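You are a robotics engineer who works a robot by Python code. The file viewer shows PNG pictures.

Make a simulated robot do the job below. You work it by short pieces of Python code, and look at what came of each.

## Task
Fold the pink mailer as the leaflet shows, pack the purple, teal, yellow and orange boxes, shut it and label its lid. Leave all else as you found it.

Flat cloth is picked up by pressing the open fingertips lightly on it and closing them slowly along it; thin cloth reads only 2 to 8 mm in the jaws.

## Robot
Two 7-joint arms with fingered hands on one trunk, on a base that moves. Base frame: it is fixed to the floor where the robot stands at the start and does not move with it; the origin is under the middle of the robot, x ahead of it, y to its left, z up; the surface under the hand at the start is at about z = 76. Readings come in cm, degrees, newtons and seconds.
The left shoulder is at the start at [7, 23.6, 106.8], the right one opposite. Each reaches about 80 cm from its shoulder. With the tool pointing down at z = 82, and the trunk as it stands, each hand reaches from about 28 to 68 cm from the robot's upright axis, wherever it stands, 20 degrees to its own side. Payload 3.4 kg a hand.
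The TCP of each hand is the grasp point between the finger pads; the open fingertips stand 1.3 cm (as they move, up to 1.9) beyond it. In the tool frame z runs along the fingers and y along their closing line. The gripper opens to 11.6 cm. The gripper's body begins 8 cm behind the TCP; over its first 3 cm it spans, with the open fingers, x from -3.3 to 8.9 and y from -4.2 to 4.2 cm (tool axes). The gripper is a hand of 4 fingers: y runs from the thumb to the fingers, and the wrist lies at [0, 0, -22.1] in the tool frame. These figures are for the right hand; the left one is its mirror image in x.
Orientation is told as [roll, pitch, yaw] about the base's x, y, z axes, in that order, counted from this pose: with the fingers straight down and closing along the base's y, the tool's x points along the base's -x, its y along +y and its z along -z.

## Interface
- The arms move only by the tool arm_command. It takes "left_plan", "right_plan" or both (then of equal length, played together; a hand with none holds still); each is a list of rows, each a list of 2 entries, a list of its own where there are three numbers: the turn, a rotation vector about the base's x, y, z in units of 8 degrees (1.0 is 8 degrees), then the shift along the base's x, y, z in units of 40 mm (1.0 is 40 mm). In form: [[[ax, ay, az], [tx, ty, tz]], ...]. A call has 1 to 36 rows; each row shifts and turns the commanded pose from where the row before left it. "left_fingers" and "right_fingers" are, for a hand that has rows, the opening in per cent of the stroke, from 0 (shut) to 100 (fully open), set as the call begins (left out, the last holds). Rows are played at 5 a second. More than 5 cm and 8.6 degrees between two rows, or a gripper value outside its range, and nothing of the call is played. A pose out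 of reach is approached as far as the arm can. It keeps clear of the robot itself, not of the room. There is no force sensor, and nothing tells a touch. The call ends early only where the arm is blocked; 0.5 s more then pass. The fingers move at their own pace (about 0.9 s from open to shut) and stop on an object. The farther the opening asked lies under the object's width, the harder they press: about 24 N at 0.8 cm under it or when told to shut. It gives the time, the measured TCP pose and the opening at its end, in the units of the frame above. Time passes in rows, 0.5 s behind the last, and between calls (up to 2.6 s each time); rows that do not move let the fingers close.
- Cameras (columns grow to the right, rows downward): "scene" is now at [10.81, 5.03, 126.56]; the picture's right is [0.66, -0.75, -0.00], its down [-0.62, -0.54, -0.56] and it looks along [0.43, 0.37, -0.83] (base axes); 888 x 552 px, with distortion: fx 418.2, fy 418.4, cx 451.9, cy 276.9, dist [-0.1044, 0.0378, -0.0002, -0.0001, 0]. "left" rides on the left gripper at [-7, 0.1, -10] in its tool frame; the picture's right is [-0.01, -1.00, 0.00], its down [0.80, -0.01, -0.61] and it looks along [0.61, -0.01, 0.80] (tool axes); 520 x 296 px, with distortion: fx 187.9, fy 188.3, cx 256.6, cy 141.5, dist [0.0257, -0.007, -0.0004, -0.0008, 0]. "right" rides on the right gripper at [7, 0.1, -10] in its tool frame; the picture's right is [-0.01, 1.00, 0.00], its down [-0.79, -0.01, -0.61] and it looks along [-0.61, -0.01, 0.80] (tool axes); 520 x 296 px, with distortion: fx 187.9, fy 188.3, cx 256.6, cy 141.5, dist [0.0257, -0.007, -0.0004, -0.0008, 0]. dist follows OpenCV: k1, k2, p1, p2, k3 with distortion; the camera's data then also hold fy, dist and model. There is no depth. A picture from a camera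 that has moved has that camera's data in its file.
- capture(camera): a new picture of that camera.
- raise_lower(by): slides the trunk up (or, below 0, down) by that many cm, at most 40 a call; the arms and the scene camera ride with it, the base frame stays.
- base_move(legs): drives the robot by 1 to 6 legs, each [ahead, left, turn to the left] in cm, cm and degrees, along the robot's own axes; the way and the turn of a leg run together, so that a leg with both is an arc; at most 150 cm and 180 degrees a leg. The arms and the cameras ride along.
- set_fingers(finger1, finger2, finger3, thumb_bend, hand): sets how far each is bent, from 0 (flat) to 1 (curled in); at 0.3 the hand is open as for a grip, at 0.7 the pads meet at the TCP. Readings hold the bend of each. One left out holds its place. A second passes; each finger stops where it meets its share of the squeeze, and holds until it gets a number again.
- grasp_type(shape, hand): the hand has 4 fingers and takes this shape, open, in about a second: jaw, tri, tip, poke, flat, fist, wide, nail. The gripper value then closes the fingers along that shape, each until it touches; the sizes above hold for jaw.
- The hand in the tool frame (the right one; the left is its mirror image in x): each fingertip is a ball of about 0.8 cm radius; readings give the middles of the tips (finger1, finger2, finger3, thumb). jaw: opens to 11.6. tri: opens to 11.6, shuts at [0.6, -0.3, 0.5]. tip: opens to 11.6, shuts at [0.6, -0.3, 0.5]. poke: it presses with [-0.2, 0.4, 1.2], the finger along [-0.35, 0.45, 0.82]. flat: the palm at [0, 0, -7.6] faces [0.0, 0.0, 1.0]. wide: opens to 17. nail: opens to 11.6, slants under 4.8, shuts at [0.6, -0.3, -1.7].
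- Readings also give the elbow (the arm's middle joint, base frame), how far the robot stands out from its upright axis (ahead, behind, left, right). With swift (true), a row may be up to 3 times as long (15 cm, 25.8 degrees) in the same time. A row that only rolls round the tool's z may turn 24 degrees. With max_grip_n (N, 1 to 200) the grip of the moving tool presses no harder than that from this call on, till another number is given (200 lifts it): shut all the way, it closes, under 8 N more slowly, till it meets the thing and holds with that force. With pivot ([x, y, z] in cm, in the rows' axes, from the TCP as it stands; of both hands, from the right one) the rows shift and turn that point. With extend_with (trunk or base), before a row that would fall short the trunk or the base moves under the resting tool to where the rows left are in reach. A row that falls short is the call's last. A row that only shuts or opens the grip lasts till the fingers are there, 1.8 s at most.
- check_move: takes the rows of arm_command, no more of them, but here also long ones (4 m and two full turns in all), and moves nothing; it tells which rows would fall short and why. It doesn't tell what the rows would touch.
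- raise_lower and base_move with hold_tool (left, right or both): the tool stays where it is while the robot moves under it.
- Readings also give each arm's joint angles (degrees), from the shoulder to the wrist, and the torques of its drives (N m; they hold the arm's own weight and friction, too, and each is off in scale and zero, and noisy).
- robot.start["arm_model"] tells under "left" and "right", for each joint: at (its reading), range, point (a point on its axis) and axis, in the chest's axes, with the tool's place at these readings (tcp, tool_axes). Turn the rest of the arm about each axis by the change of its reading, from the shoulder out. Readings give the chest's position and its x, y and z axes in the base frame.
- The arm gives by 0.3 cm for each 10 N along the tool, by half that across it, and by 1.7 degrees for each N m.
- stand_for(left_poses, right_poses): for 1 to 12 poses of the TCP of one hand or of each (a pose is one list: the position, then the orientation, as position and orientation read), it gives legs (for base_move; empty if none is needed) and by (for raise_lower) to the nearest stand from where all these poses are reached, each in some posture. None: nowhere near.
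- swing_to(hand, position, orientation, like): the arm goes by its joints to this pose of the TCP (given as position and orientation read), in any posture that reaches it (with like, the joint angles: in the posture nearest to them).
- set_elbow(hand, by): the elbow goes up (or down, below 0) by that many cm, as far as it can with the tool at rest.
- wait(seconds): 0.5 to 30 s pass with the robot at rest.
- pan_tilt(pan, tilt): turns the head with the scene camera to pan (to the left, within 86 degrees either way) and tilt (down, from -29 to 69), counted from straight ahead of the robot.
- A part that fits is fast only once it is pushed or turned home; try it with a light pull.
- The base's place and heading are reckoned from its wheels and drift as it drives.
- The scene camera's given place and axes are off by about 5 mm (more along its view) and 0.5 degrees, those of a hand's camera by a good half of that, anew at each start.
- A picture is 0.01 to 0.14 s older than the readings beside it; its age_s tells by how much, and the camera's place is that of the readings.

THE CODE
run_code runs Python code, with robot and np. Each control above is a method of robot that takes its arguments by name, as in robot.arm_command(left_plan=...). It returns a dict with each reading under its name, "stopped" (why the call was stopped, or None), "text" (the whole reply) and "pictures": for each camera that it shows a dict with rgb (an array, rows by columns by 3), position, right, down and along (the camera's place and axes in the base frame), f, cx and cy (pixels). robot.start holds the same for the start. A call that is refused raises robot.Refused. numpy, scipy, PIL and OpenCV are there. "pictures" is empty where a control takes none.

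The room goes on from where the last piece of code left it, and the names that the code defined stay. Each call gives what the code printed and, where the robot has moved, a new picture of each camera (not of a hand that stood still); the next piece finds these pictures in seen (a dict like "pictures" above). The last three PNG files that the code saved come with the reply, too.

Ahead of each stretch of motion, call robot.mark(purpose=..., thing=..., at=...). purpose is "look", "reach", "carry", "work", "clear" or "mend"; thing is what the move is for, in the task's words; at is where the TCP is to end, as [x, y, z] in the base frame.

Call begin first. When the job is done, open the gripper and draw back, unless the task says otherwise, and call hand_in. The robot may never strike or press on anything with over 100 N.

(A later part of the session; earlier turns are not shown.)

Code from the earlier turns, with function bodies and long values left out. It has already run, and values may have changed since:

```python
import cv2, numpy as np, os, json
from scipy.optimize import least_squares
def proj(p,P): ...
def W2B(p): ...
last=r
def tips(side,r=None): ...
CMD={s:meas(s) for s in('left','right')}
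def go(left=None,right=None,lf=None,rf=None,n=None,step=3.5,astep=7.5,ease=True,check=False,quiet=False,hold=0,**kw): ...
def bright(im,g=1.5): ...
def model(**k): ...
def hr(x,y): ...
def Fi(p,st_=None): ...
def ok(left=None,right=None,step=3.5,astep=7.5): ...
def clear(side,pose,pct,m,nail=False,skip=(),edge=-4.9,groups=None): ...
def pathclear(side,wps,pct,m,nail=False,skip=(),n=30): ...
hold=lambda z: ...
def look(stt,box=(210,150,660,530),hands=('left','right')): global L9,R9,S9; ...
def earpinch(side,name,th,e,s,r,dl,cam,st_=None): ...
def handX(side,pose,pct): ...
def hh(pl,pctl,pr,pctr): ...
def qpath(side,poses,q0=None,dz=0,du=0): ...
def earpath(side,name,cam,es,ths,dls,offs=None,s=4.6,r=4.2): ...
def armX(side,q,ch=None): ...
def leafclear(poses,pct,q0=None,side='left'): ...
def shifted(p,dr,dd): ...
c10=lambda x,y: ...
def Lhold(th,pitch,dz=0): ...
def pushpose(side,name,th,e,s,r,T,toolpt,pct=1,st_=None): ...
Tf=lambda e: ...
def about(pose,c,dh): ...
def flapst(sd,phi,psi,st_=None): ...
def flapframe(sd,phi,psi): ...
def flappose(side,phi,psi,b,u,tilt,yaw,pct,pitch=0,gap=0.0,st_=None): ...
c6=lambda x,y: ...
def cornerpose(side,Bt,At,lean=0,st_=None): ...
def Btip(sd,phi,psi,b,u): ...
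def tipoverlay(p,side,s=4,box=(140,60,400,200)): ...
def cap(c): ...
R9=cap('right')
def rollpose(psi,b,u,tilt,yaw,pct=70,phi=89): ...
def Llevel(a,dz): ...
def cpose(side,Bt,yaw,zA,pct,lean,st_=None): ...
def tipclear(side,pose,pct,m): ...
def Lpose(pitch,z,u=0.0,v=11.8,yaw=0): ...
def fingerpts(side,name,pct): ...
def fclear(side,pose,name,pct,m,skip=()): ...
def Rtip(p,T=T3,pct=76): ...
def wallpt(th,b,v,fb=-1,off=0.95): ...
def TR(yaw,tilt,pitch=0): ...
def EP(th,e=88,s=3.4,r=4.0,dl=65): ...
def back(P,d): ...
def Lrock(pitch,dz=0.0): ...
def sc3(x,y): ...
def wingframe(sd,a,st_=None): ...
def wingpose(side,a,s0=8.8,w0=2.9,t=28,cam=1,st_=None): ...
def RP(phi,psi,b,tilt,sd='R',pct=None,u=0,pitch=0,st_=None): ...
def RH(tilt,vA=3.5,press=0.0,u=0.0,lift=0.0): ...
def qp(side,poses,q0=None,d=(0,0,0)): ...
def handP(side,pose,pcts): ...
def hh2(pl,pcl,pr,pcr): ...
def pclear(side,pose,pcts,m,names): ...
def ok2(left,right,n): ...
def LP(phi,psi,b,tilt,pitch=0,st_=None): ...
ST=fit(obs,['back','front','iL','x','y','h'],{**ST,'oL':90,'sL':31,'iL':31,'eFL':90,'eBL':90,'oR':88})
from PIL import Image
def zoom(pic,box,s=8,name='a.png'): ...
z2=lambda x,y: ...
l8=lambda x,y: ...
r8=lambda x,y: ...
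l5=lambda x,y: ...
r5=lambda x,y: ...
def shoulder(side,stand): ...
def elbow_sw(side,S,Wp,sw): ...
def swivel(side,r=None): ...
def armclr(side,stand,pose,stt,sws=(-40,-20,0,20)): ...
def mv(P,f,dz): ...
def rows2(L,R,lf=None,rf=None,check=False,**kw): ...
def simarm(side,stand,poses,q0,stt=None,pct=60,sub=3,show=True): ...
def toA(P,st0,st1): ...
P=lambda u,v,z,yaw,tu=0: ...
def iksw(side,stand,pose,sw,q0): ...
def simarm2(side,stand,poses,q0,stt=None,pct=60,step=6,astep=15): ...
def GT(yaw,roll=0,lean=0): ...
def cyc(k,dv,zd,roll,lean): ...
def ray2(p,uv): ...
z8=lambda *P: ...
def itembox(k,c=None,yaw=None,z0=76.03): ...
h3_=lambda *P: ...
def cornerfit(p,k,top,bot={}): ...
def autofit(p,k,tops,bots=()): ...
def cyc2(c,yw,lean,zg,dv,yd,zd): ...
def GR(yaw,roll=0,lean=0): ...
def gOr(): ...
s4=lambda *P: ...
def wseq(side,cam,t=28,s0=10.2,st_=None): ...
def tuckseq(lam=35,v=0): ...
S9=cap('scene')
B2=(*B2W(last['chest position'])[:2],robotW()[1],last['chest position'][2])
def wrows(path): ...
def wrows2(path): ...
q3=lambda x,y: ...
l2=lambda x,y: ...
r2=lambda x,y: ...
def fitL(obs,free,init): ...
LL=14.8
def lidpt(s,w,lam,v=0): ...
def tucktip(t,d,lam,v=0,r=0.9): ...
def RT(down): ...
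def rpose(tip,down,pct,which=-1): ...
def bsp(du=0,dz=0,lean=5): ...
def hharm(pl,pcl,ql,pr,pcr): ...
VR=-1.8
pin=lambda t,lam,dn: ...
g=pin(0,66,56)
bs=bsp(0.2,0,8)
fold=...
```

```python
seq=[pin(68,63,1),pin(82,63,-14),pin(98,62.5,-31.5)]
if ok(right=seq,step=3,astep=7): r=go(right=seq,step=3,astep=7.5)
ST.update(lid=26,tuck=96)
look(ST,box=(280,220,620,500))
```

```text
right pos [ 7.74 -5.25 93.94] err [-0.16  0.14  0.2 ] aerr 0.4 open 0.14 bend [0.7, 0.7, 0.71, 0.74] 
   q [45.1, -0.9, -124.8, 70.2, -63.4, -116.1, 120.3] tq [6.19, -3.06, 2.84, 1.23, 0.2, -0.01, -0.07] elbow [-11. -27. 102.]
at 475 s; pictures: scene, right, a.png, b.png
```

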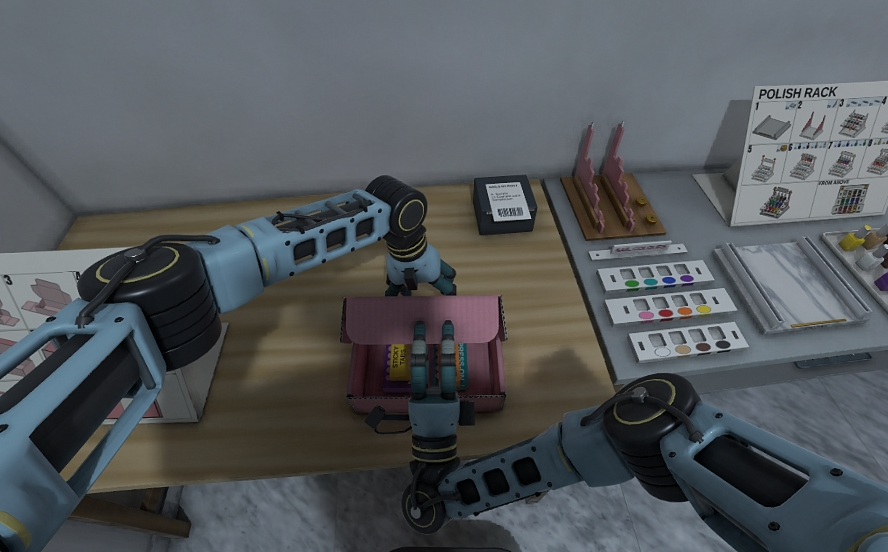

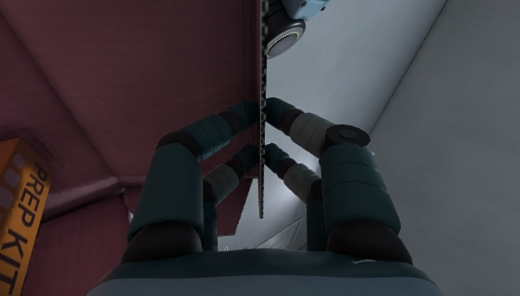

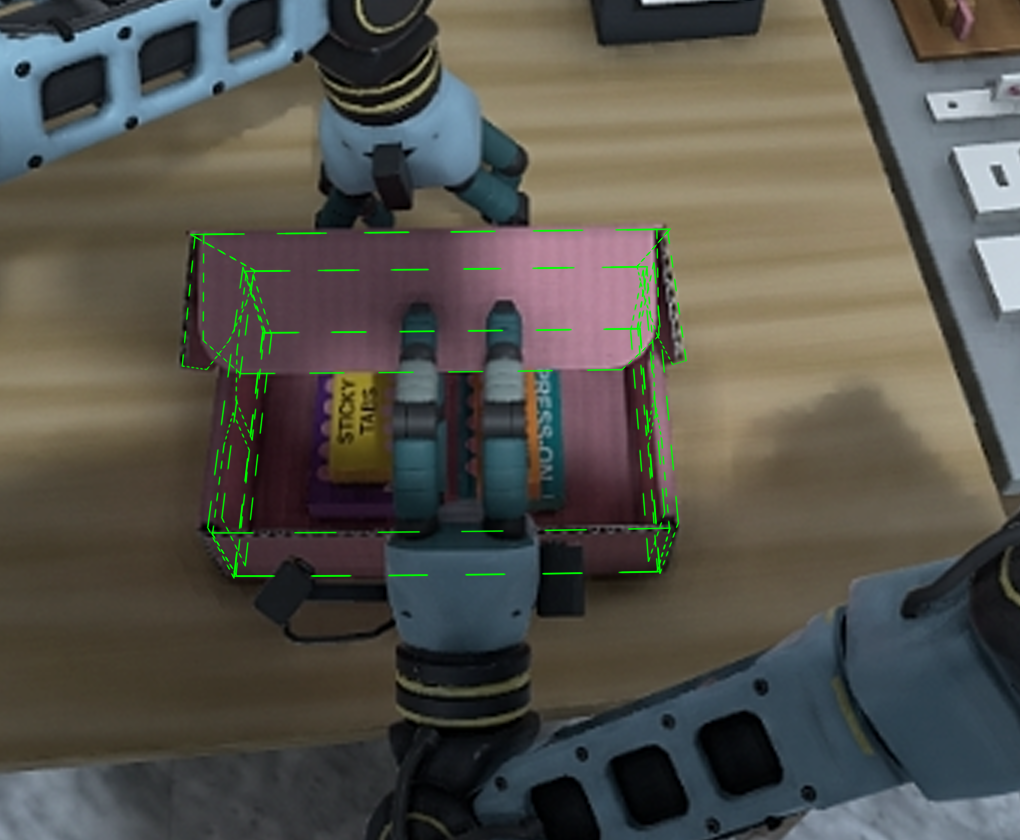

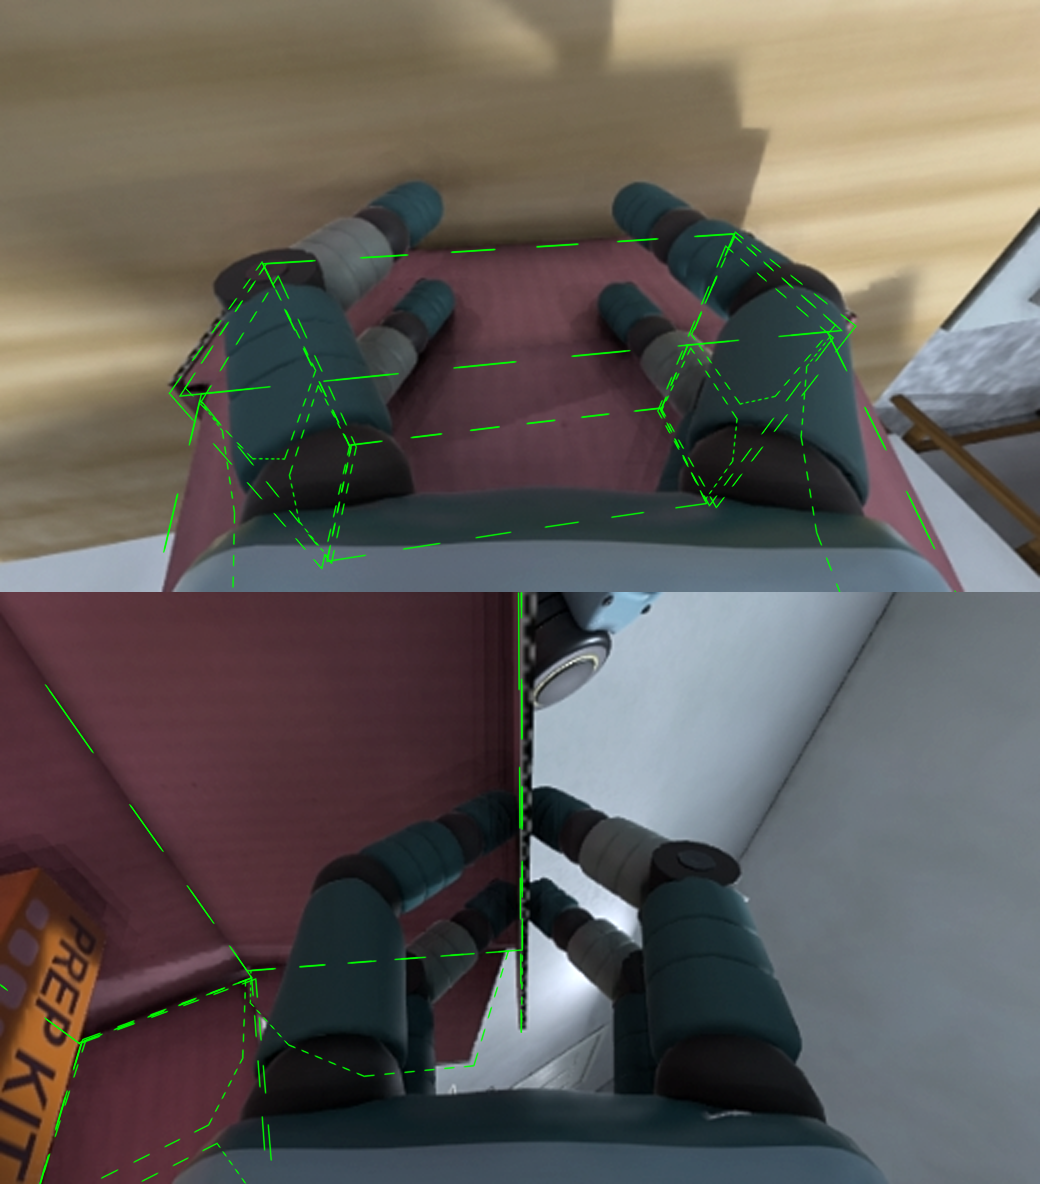

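```python
seq=[pin(82,63,-16),pin(66,63.5,-1),pin(50,64,14)]
robot.mark(purpose='clear',thing='tuck flap of the pink mailer',at=W2B(back(seq[-1],4)[0]).tolist())
if ok(right=seq,step=3,astep=7):
    r=go(right=seq,step=3,astep=8)
    r=go(right=[],n=2,rf=38)
ST.update(lid=24,tuck=48)
look(ST,box=(280,220,620,500))
```

```text
right pos [ 7.67 -5.25 97.53] err [ 0.1   0.11 -0.06] aerr 0.2 open 0.03 bend [0.71, 0.7, 0.71, 0.72] 
   q [38.4, 16.0, -93.9, 117.5, -39.8, -100.2, 85.6] tq [6.09, -2.6, 3.73, 4.13, -0.52, 0.16, -0.02] elbow [-14. -34. 102.]
right pos [ 7.66 -5.24 97.49] err [ 0.09  0.12 -0.1 ] aerr 0.2 open 4.28 bend [0.55, 0.55, 0.55, 0.56] 
   q [38.4, 16.0, -93.9, 117.4, -39.7, -100.2, 85.6] tq [6.73, -3.06, 3.63, 3.9, -0.83, 0.07, 0.03] elbow [-14. -34. 102.]
at 479 s; pictures: scene, right, a.png, b.png
```

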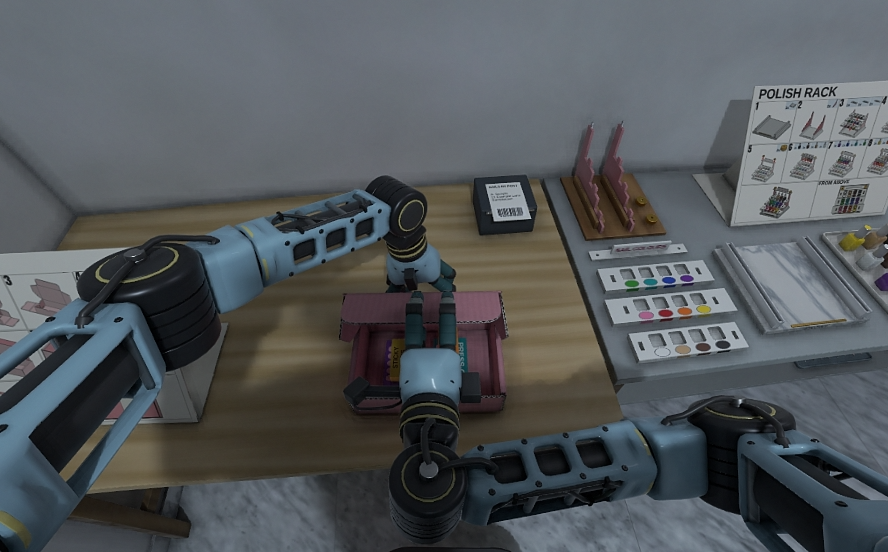

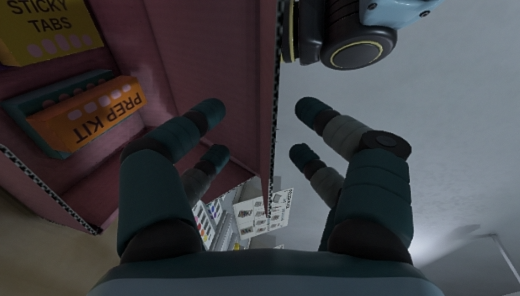

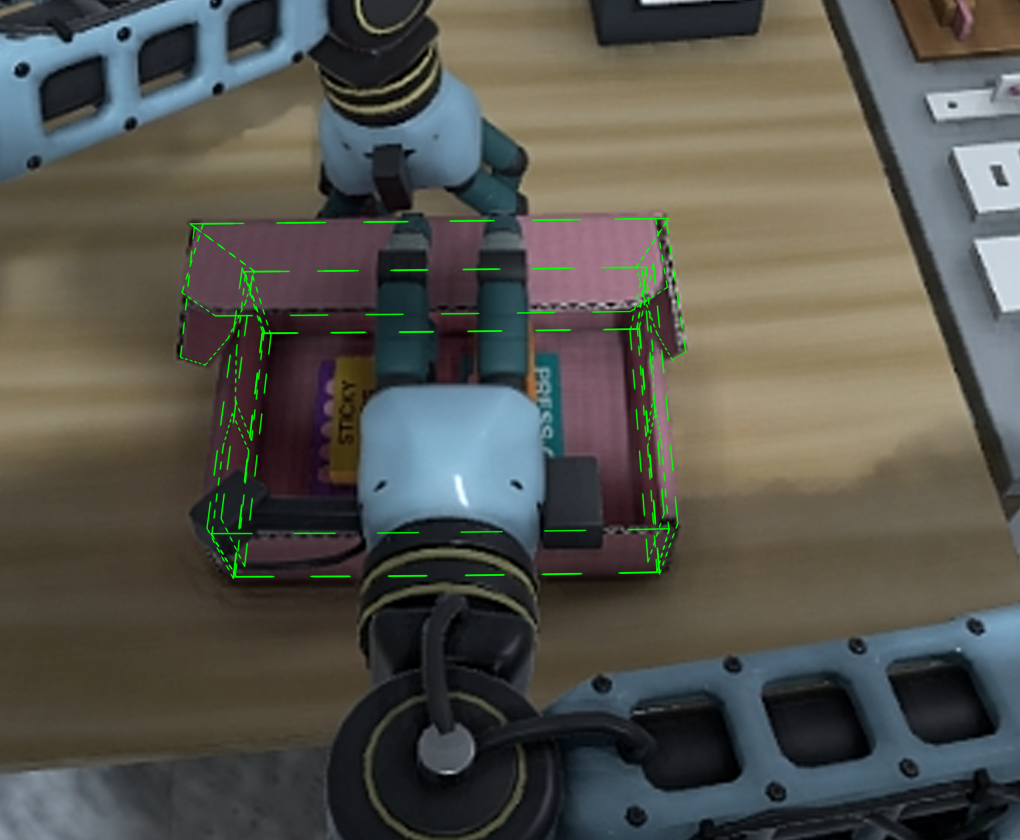

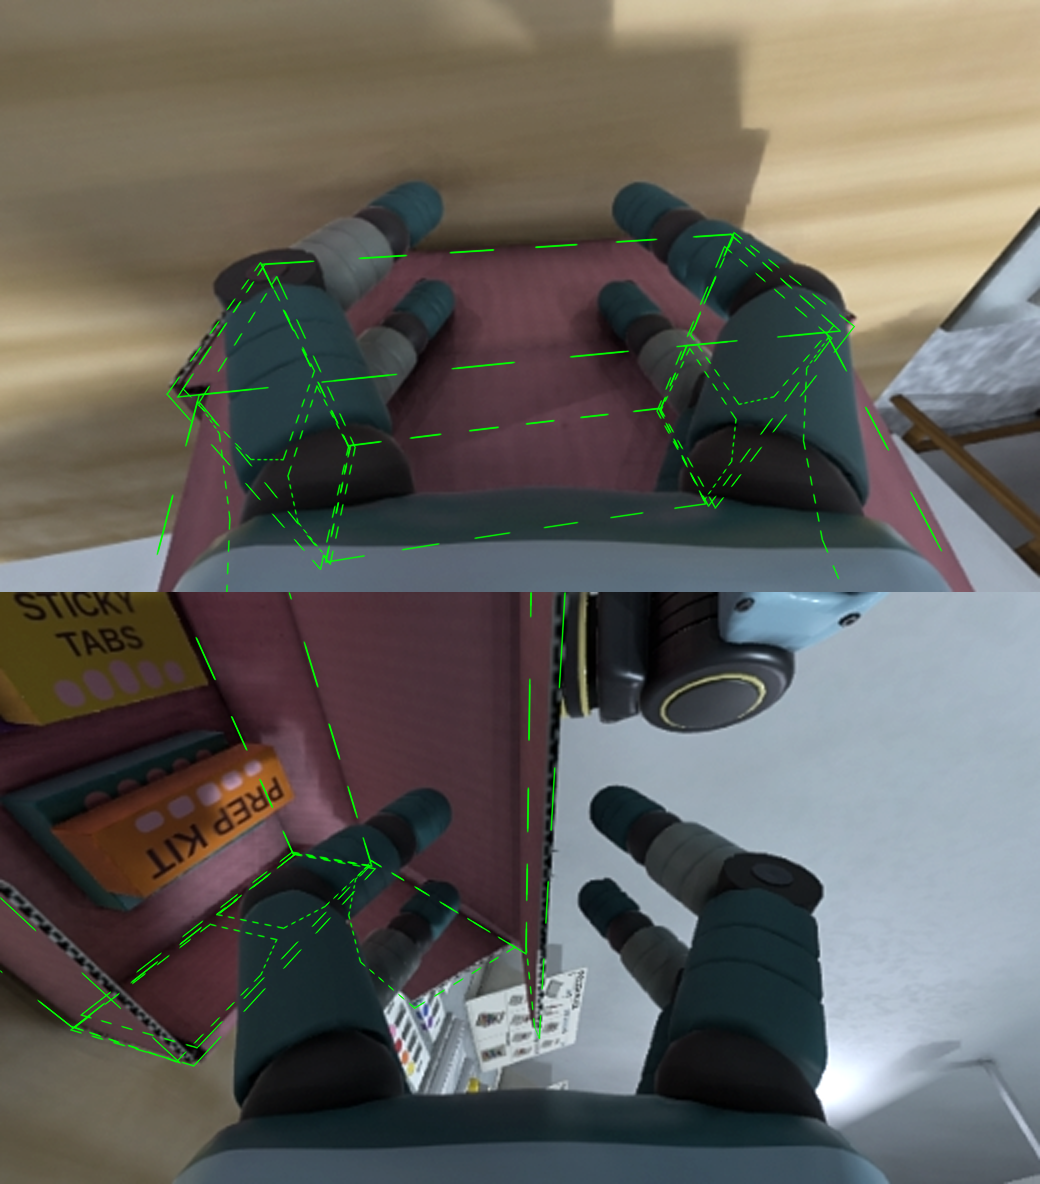

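```python
PC=38
hk=lambda t,d,lam,dn,r=0.9:rpose(tucktip(t,d,lam,VR,r),dn,PC)
ap=[back(CMD['right'],3.9),rpose(tucktip(48,8.0,65,VR,1.2),36,PC),hk(48,6.3,65,52,2.0),hk(48,5.3,65,58,1.0)]
push=[hk(52,5.25,59,59),hk(59,5.1,52,60),hk(72,4.8,44.5,60),hk(88,4.5,39.5,58),hk(105,4.15,37,59)]
print(pathclear('right',ap,PC,model(**ST),n=40),[hharm(CMD['left'],45,np.array(last['left_joint angles']),p,PC) for p in ap+push])
rr,qr=simarm2('right',B2,[CMD['right']]+ap+push+[hk(105,4.15,19,42)],last['right_joint angles']);print(rr,qr[-1].round(),ok(right=ap+push+[hk(105,4.15,19,42)]))
```

```text
{'tip+': (1.4, 'tuck'), 'tip-': (-0.1, 'tuck'), 'mid-': (0.3, 'tuck')} [8.7, 5.4, 3.6, 3.0, 4.1, 5.3, 6.7, 6.6, 5.8]
{'err': 0.0, 'leaf': 39.6, 'lid': 9.9, 'marg': 0.0, 'dq': 22.8, 'q2': 15.7, 'q4': 112.0} [ 31.  16. -86. 112. -16. -94.  84.] True
at 479 s; pictures: scene
```

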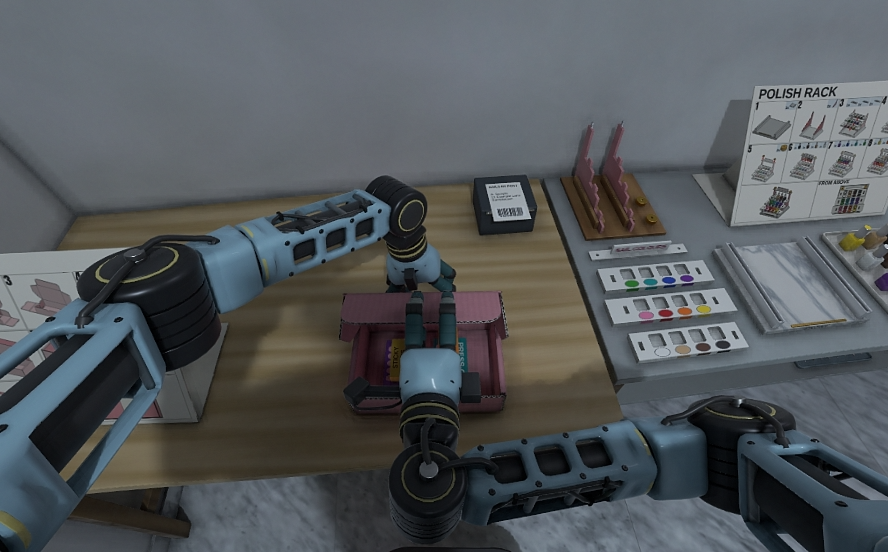

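```python
robot.mark(purpose='work',thing='tuck flap and lid of the pink mailer',at=W2B(push[-1][0]).tolist())
r=go(right=ap,step=2.2,astep=7.5)
r=go(right=push[:2],step=1.5,ease=False)
ST.update(lid=37,tuck=59,wL=85,wR=85)
look(ST,box=(280,220,620,500))
```

```text
right pos [  9.49  -5.63 101.07] err [-0.18 -0.08 -0.07] aerr 0.2 open 4.32 bend [0.55, 0.55, 0.55, 0.55] 
   q [101.0, 13.7, -104.1, 115.4, 63.0, -82.3, 105.1] tq [10.84, -0.34, 5.7, -1.02, -0.2, -0.15, -0.05] elbow [ -3. -34. 128.]
right pos [ 6.35 -5.19 97.06] err [-0.15  0.08 -0.01] aerr 0.3 open 4.45 bend [0.55, 0.55, 0.55, 0.55] 
   q [96.7, 12.0, -107.2, 118.4, 59.0, -82.7, 111.0] tq [10.23, 0.76, 5.69, -0.19, -0.32, -0.13, 0.03] elbow [ -3. -33. 126.]
at 484 s; pictures: scene, right, a.png, b.png
```

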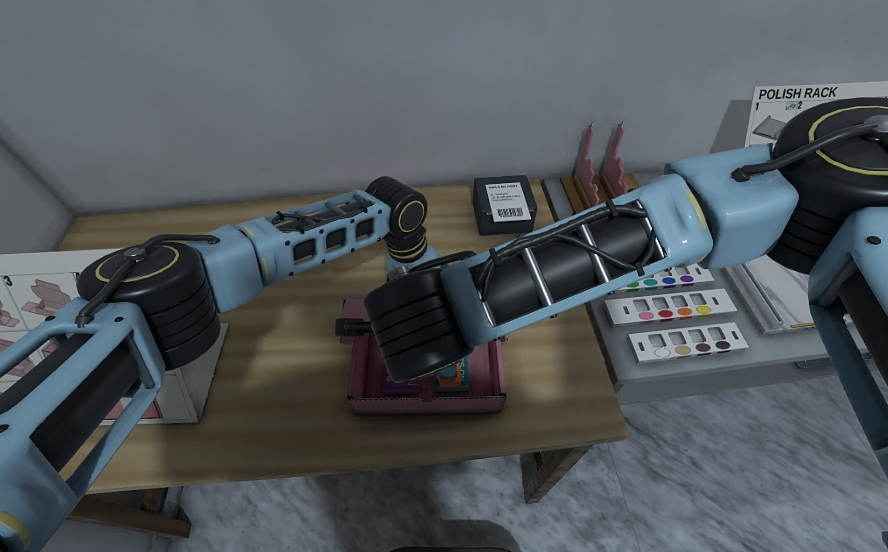

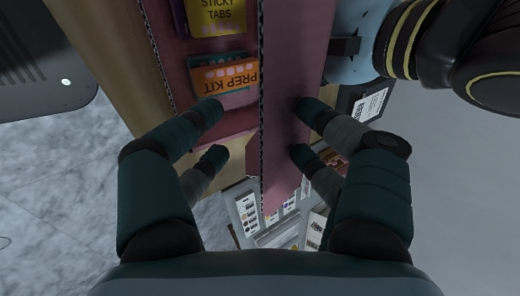

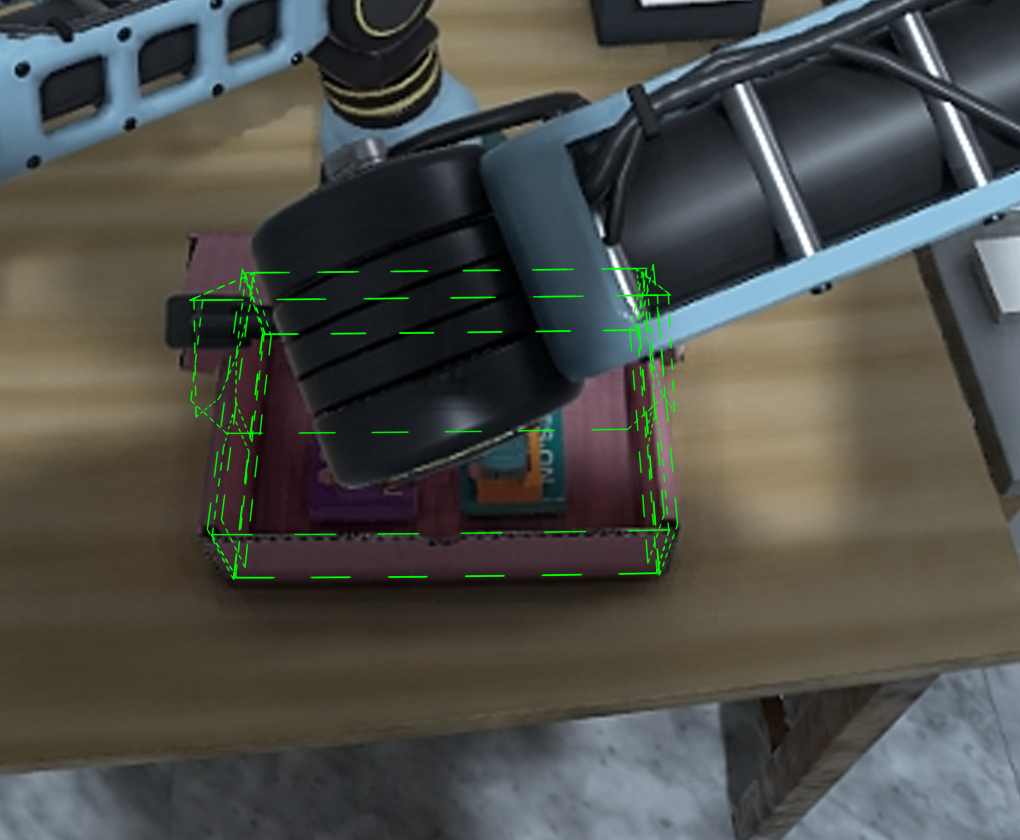

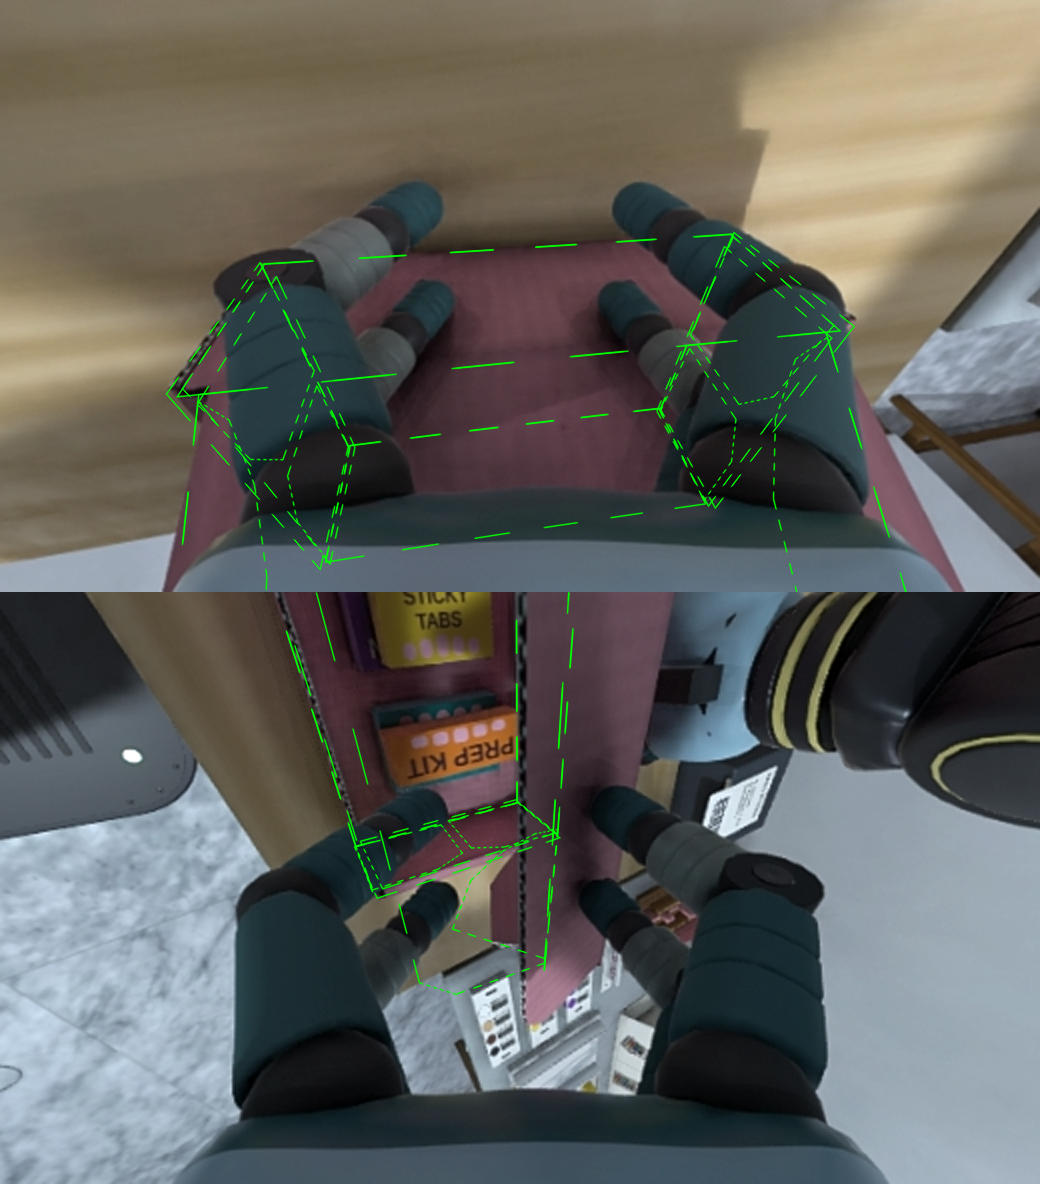

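```python
def linefit(obs,free,init):
    "obs: (picture, panel, (i,j), pixel on that edge)"
    x0=np.array([init.get(k,0) for k in free],float)
    def f(x):
        m=model(**{**init,**dict(zip(free,x))});e=[]
        for p,n,(i,j),uv in obs:
            P_=proj(p,[W2B(m[n][i]+(m[n][j]-m[n][i])*t) for t in np.linspace(0,1,60)]);d=np.linalg.norm(P_-np.array(uv),axis=1);k=min(max(int(d.argmin()),1),58)
            t=P_[k+1]-P_[k-1];t/=np.linalg.norm(t);q=np.array(uv)-P_[k];e.append(q[0]*t[1]-q[1]*t[0])
        return np.r_[e,0.01*(x-x0)]
    s=least_squares(f,x0);out={**init,**{k:round(float(v),1) for k,v in zip(free,s.x)}};print({k:out[k] for k in free},s.fun[:len(obs)].round(1));return out
s=linefit([(R9,'tuck',(2,3),hr(521,620)),(R9,'tuck',(2,3),hr(523,800)),(R9,'tuck',(2,3),hr(523,1000)),(R9,'lid',(1,2),hr(668,620)),(R9,'lid',(1,2),hr(648,740)),(R9,'lid',(1,2),hr(606,945)),(S9,'lid',(1,2),q3(225,234))],['lid','tuck'],{**ST,'lid':27,'tuck':50,'wL':82,'wR':82})
print(Fi(tips('right')).round(2))
for k in range(4):
    X=Fi(tips('right'))[k];lam=89-s['lid'];l=np.radians(lam);o=lidpt(LL,0,lam);a=np.radians(lam-s['tuck']);e=np.array([-np.cos(a),0,np.sin(a)]);nn=np.array([np.sin(a),0,np.cos(a)]);print(k,round((X-o)@e,2),round((X-o)@nn,2))
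look(s,box=(280,220,620,500))
Image.fromarray(bright(R9['rgb'][90:230,160:330],1.8)).resize((1360,1120),Image.LANCZOS).save('c.png')
```

```text
{'lid': 25.9, 'tuck': 45.0} [-1.   0.6  1.2 -1.6  0.9  1.   0.5]
[[-1.65  0.12 98.24]
 [-1.69 -3.56 98.11]
 [-6.8  -3.63 95.17]
 [-6.86  0.01 95.07]]
0 3.02 0.95
1 3.01 0.82
2 6.96 -3.57
3 6.99 -3.68
at 484 s; pictures: a.png, b.png, c.png
```

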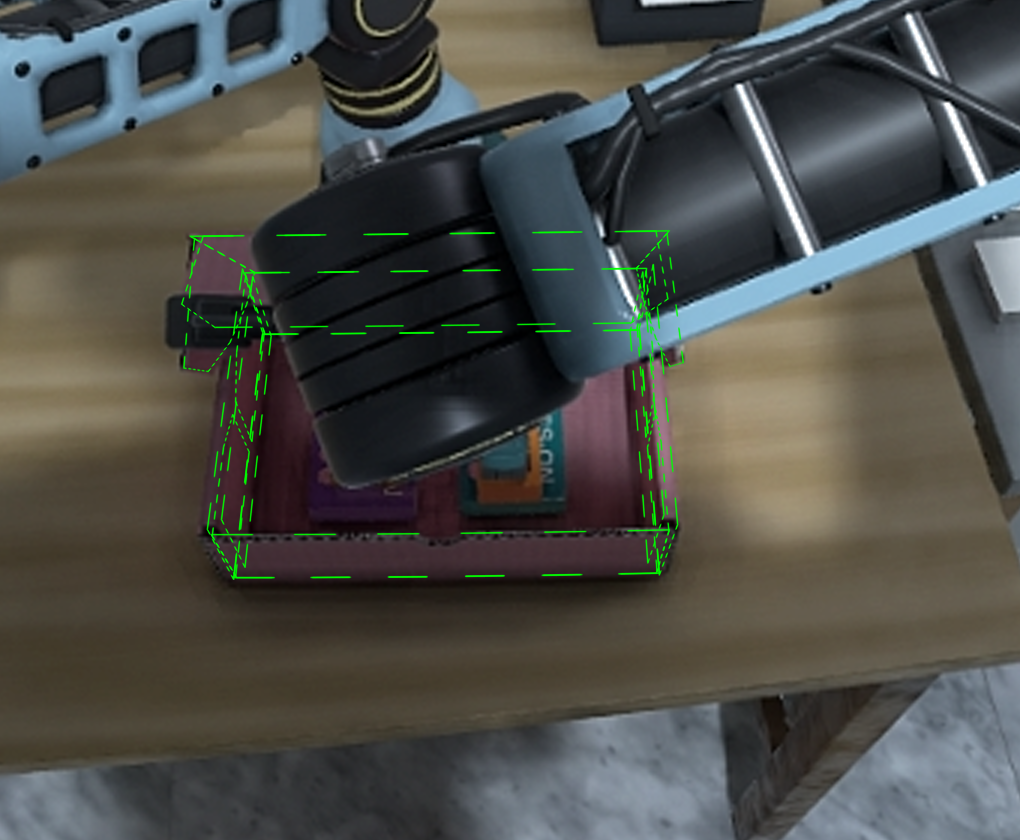

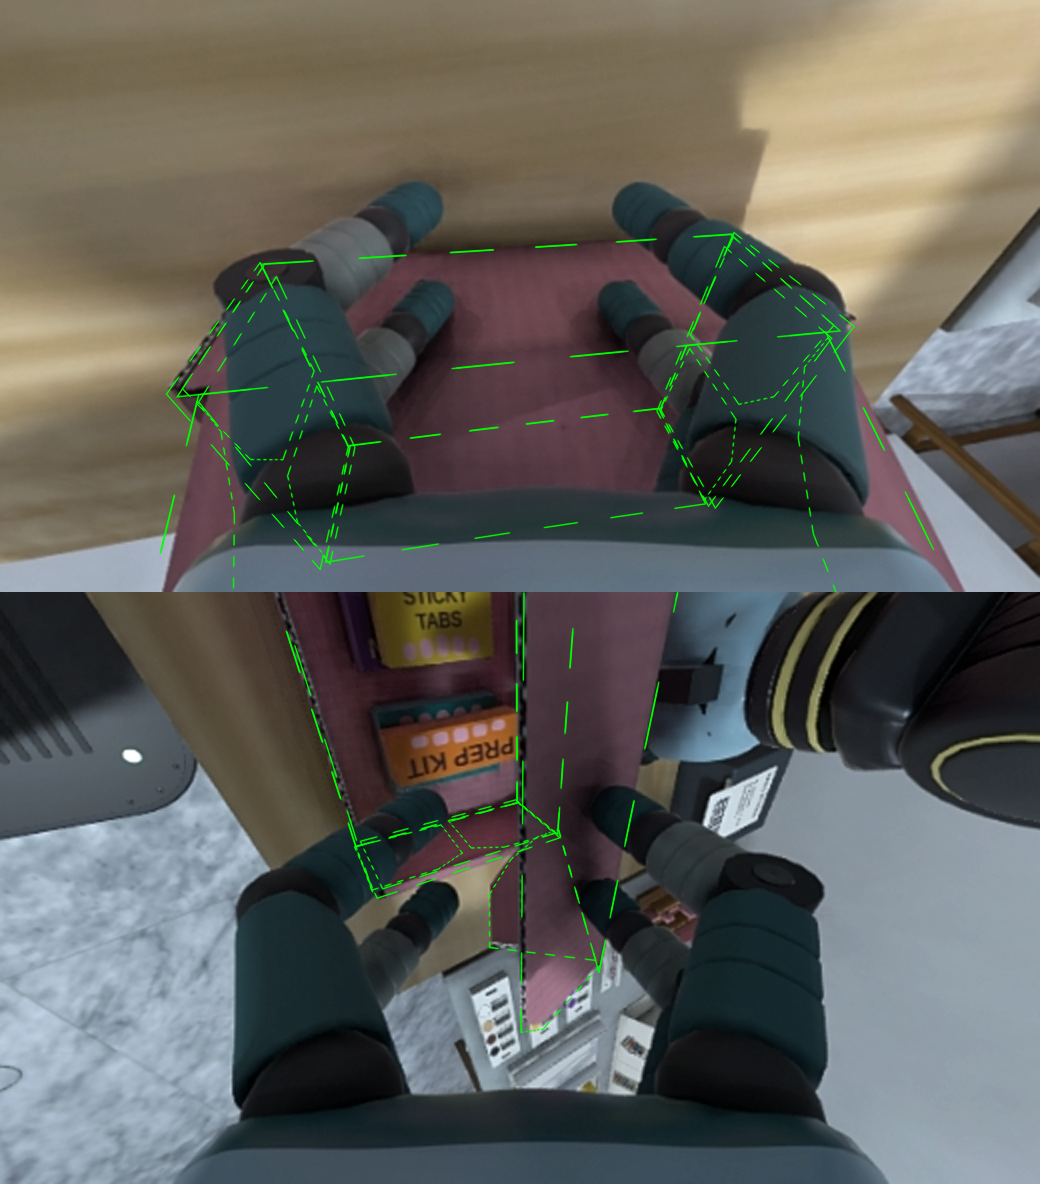

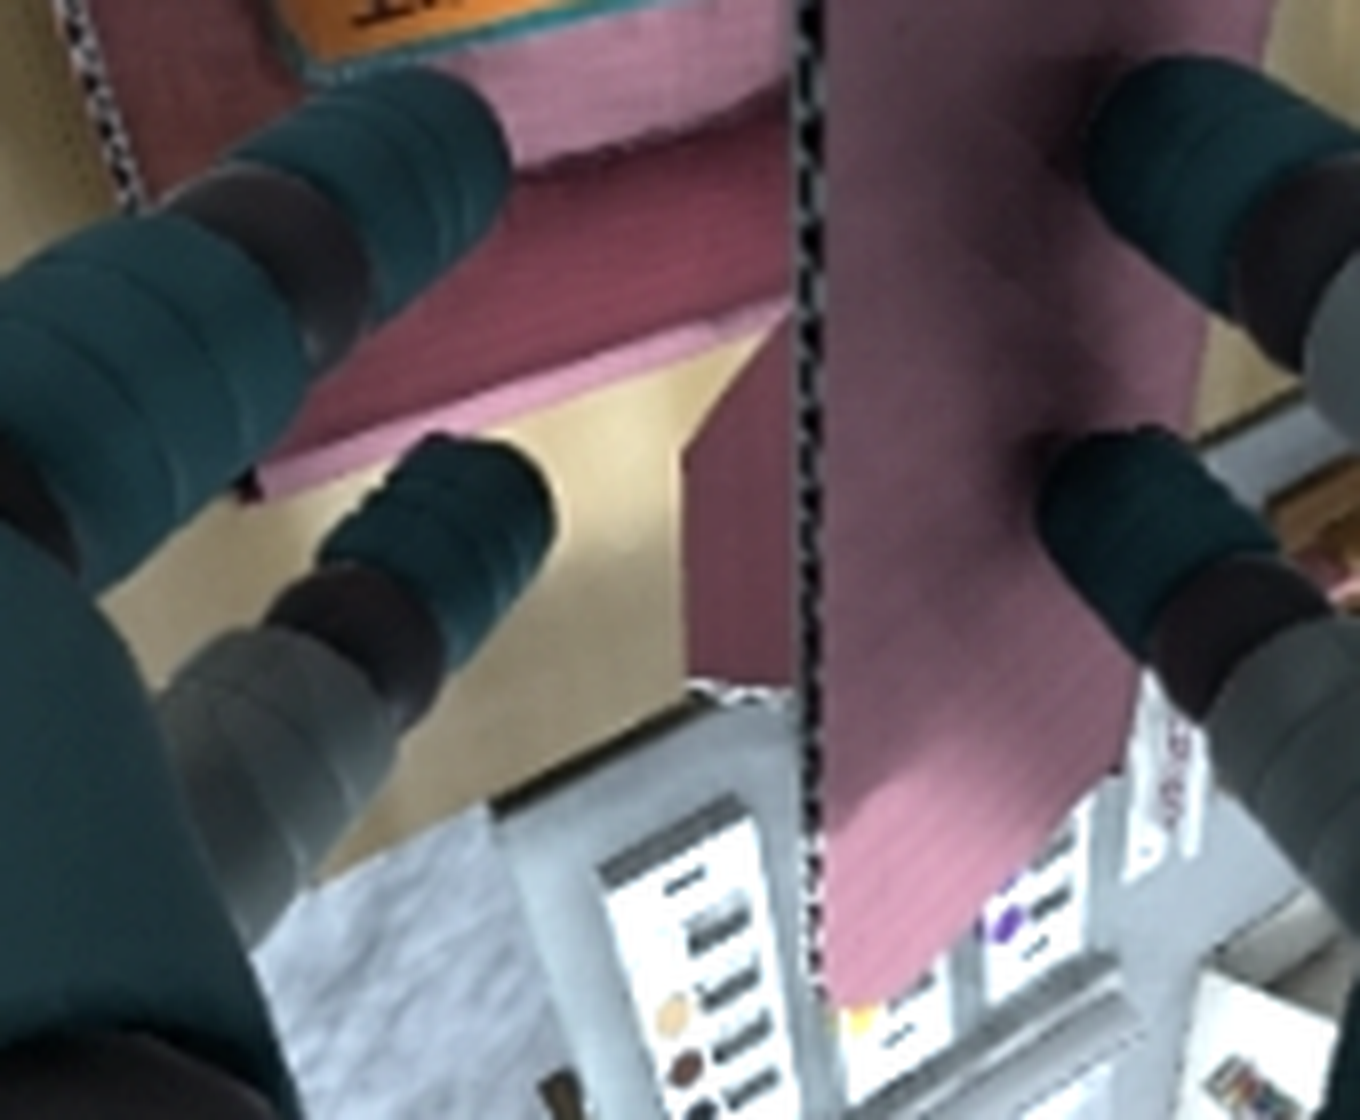

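```python
PC=34
hk=lambda t,d,lam,dn,r=0.9:rpose(tucktip(t,d,lam,VR,r),dn,PC)
ST.update(lid=24.5,tuck=46,wL=82,wR=82)
ap=[hk(46,7.9,64.5,58,-1.6),hk(46,7.7,64.5,58,1.3),hk(46,6.0,64.5,58,1.8),hk(46,4.9,64.5,58,0.9)]
fold=[hk(62,4.8,64,60),hk(80,4.6,61.5,63),hk(95,4.45,58,66),hk(104,4.4,54,68)]
low=[hk(104,4.4,45,59),hk(104,4.4,33,47),hk(104,4.4,20.5,35)]
print(pathclear('right',ap[:3],PC,model(**ST),n=40),[hharm(CMD['left'],45,np.array(last['left_joint angles']),p,PC) for p in ap+fold+low])
rr,qr=simarm2('right',B2,[CMD['right']]+ap+fold+low,last['right_joint angles']);print(rr,qr[-1].round())
if ok(right=ap+fold+low):
    robot.mark(purpose='mend',thing='tuck flap of the pink mailer',at=W2B(ap[-1][0]).tolist())
    r=go(right=ap,step=2.0,rf=PC)
    robot.mark(purpose='work',thing='tuck flap of the pink mailer',at=W2B(fold[-1][0]).tolist())
    r=go(right=fold,step=1.5,ease=False)
    ST.update(lid=35,tuck=104,wL=85,wR=85)
    look(ST,box=(280,220,620,500))
```

```text
{'tip+': (-0.5, 'tuck'), 'mid+': (0.4, 'tuck'), 'tip-': (0.3, 'tuck'), 'mid-': (1.1, 'tuck')} [5.4, 4.6, 3.5, 3.1, 3.2, 3.3, 3.5, 3.9, 5.4, 7.5, 9.6]
{'err': 0.0, 'leaf': 39.2, 'lid': 10.6, 'marg': 16.6, 'dq': 19.0, 'q2': 13.5, 'q4': 111.2} [  80.   -4. -130.  111.   21.  -96.  136.]
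right pos [  9.56  -5.59 100.74] err [-0.21 -0.04 -0.12] aerr 0.4 open 3.8 bend [0.57, 0.56, 0.57, 0.57] 
   q [100.6, 13.9, -103.6, 115.0, 63.1, -82.5, 104.4] tq [10.45, -0.13, 5.97, -1.23, -0.54, -0.07, 0.04] elbow [ -3. -34. 127.]
right pos [ 8.66 -5.51 93.85] err [ 0.07 -0.06 -0.03] aerr 0.2 open 3.96 bend [0.57, 0.57, 0.58, 0.56] 
   q [92.8, 13.1, -107.1, 108.7, 64.5, -76.6, 100.6] tq [10.54, -0.52, 5.34, -0.38, -0.33, -0.12, -0.04] elbow [ -3. -34. 123.]
at 488 s; pictures: scene, right, a.png, b.png
```

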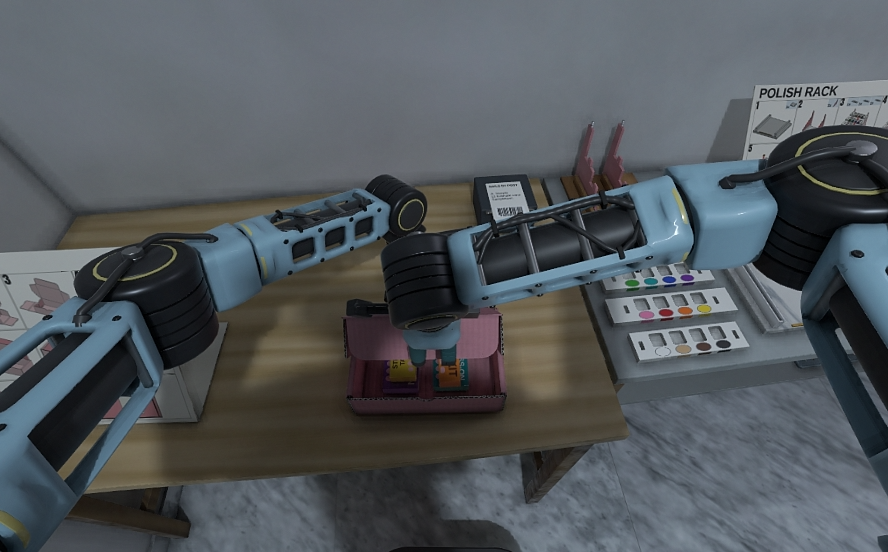

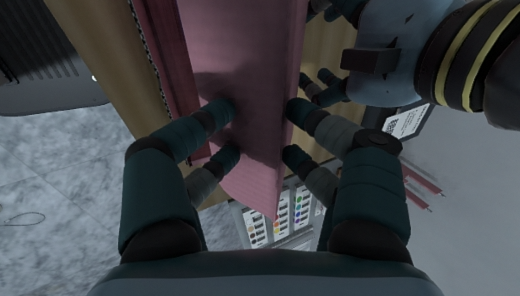

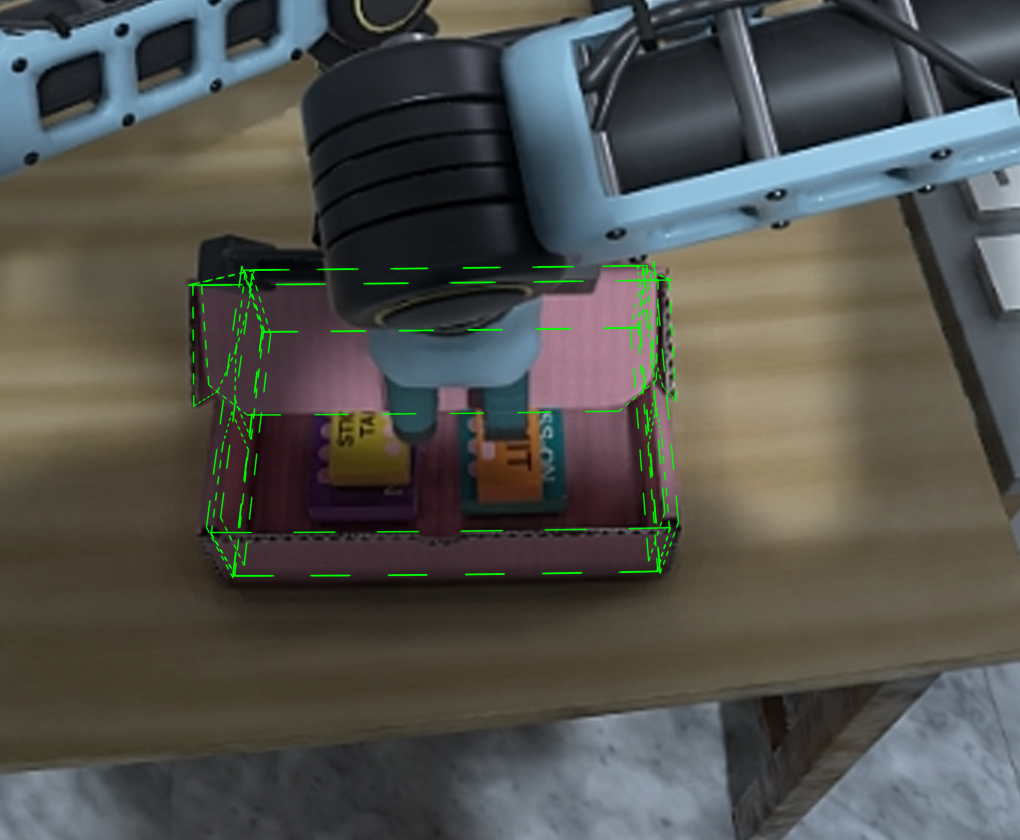

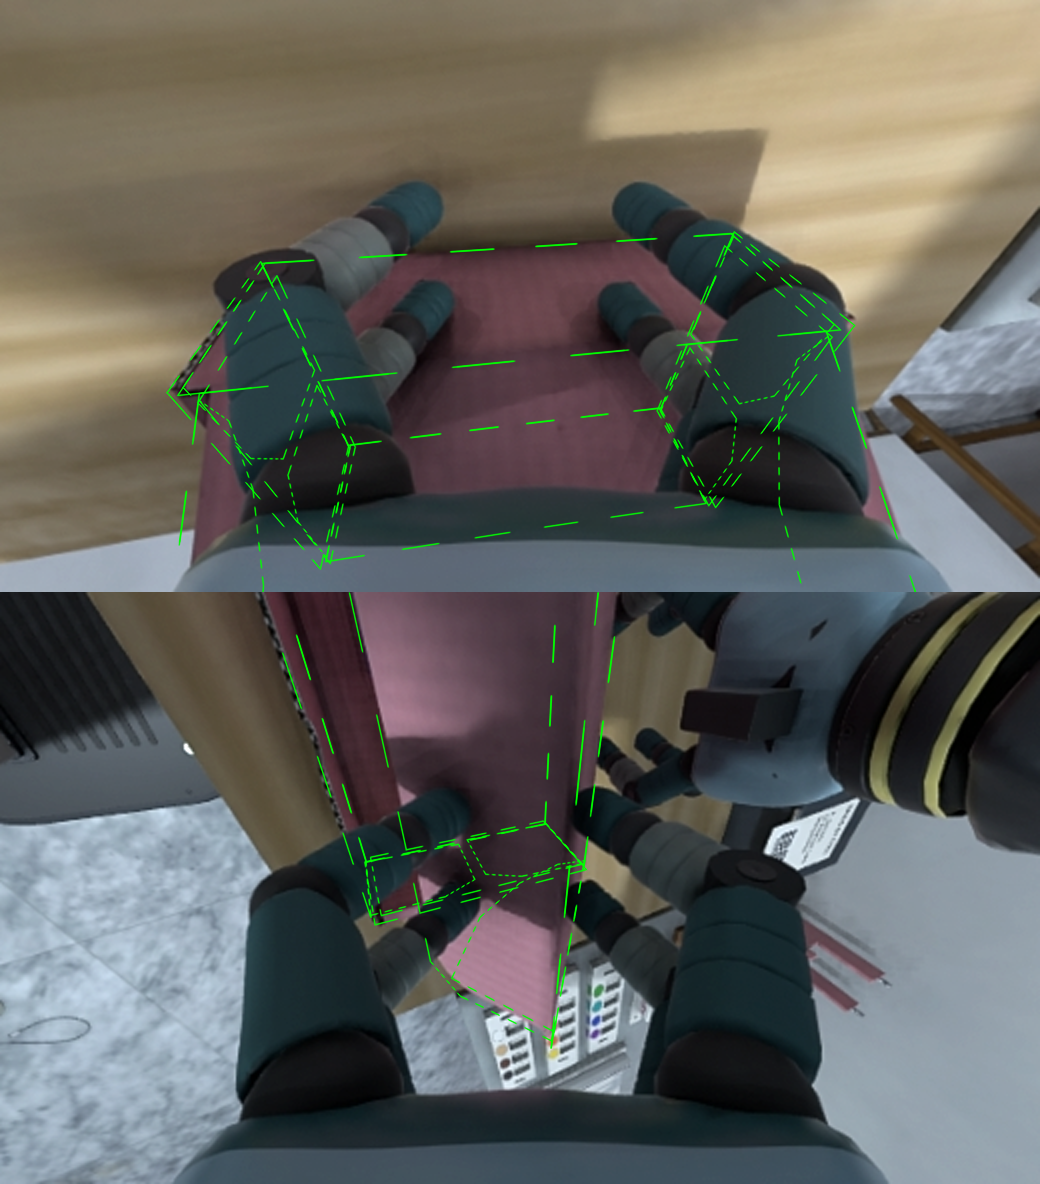

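```python
low=[hk(104,4.4,l,l+14) for l in(50,44,38,32,28.5)]
robot.mark(purpose='work',thing='lid of the pink mailer',at=W2B(low[-1][0]).tolist())
r=go(right=low,step=1.5,ease=False)
ST.update(lid=60.5,wL=88,wR=88)
look(ST,box=(280,220,620,500))
print(Fi(tips('right')).round(2))
```

```text
right pos [ 4.99 -5.16 88.56] err [ 0.03 -0.03 -0.05] aerr 0.2 open 3.5 bend [0.58, 0.57, 0.59, 0.58] 
   q [85.6, 0.5, -125.2, 115.4, 29.5, -90.3, 131.6] tq [9.13, -0.43, 4.24, -0.28, -0.58, -0.45, 0.05] elbow [ -3. -28. 119.]
[[-3.67  0.12 90.1 ]
 [-3.77 -3.67 90.1 ]
 [-7.09 -3.76 86.61]
 [-7.22  0.01 86.43]]
at 490 s; pictures: scene, right, a.png, b.png
```

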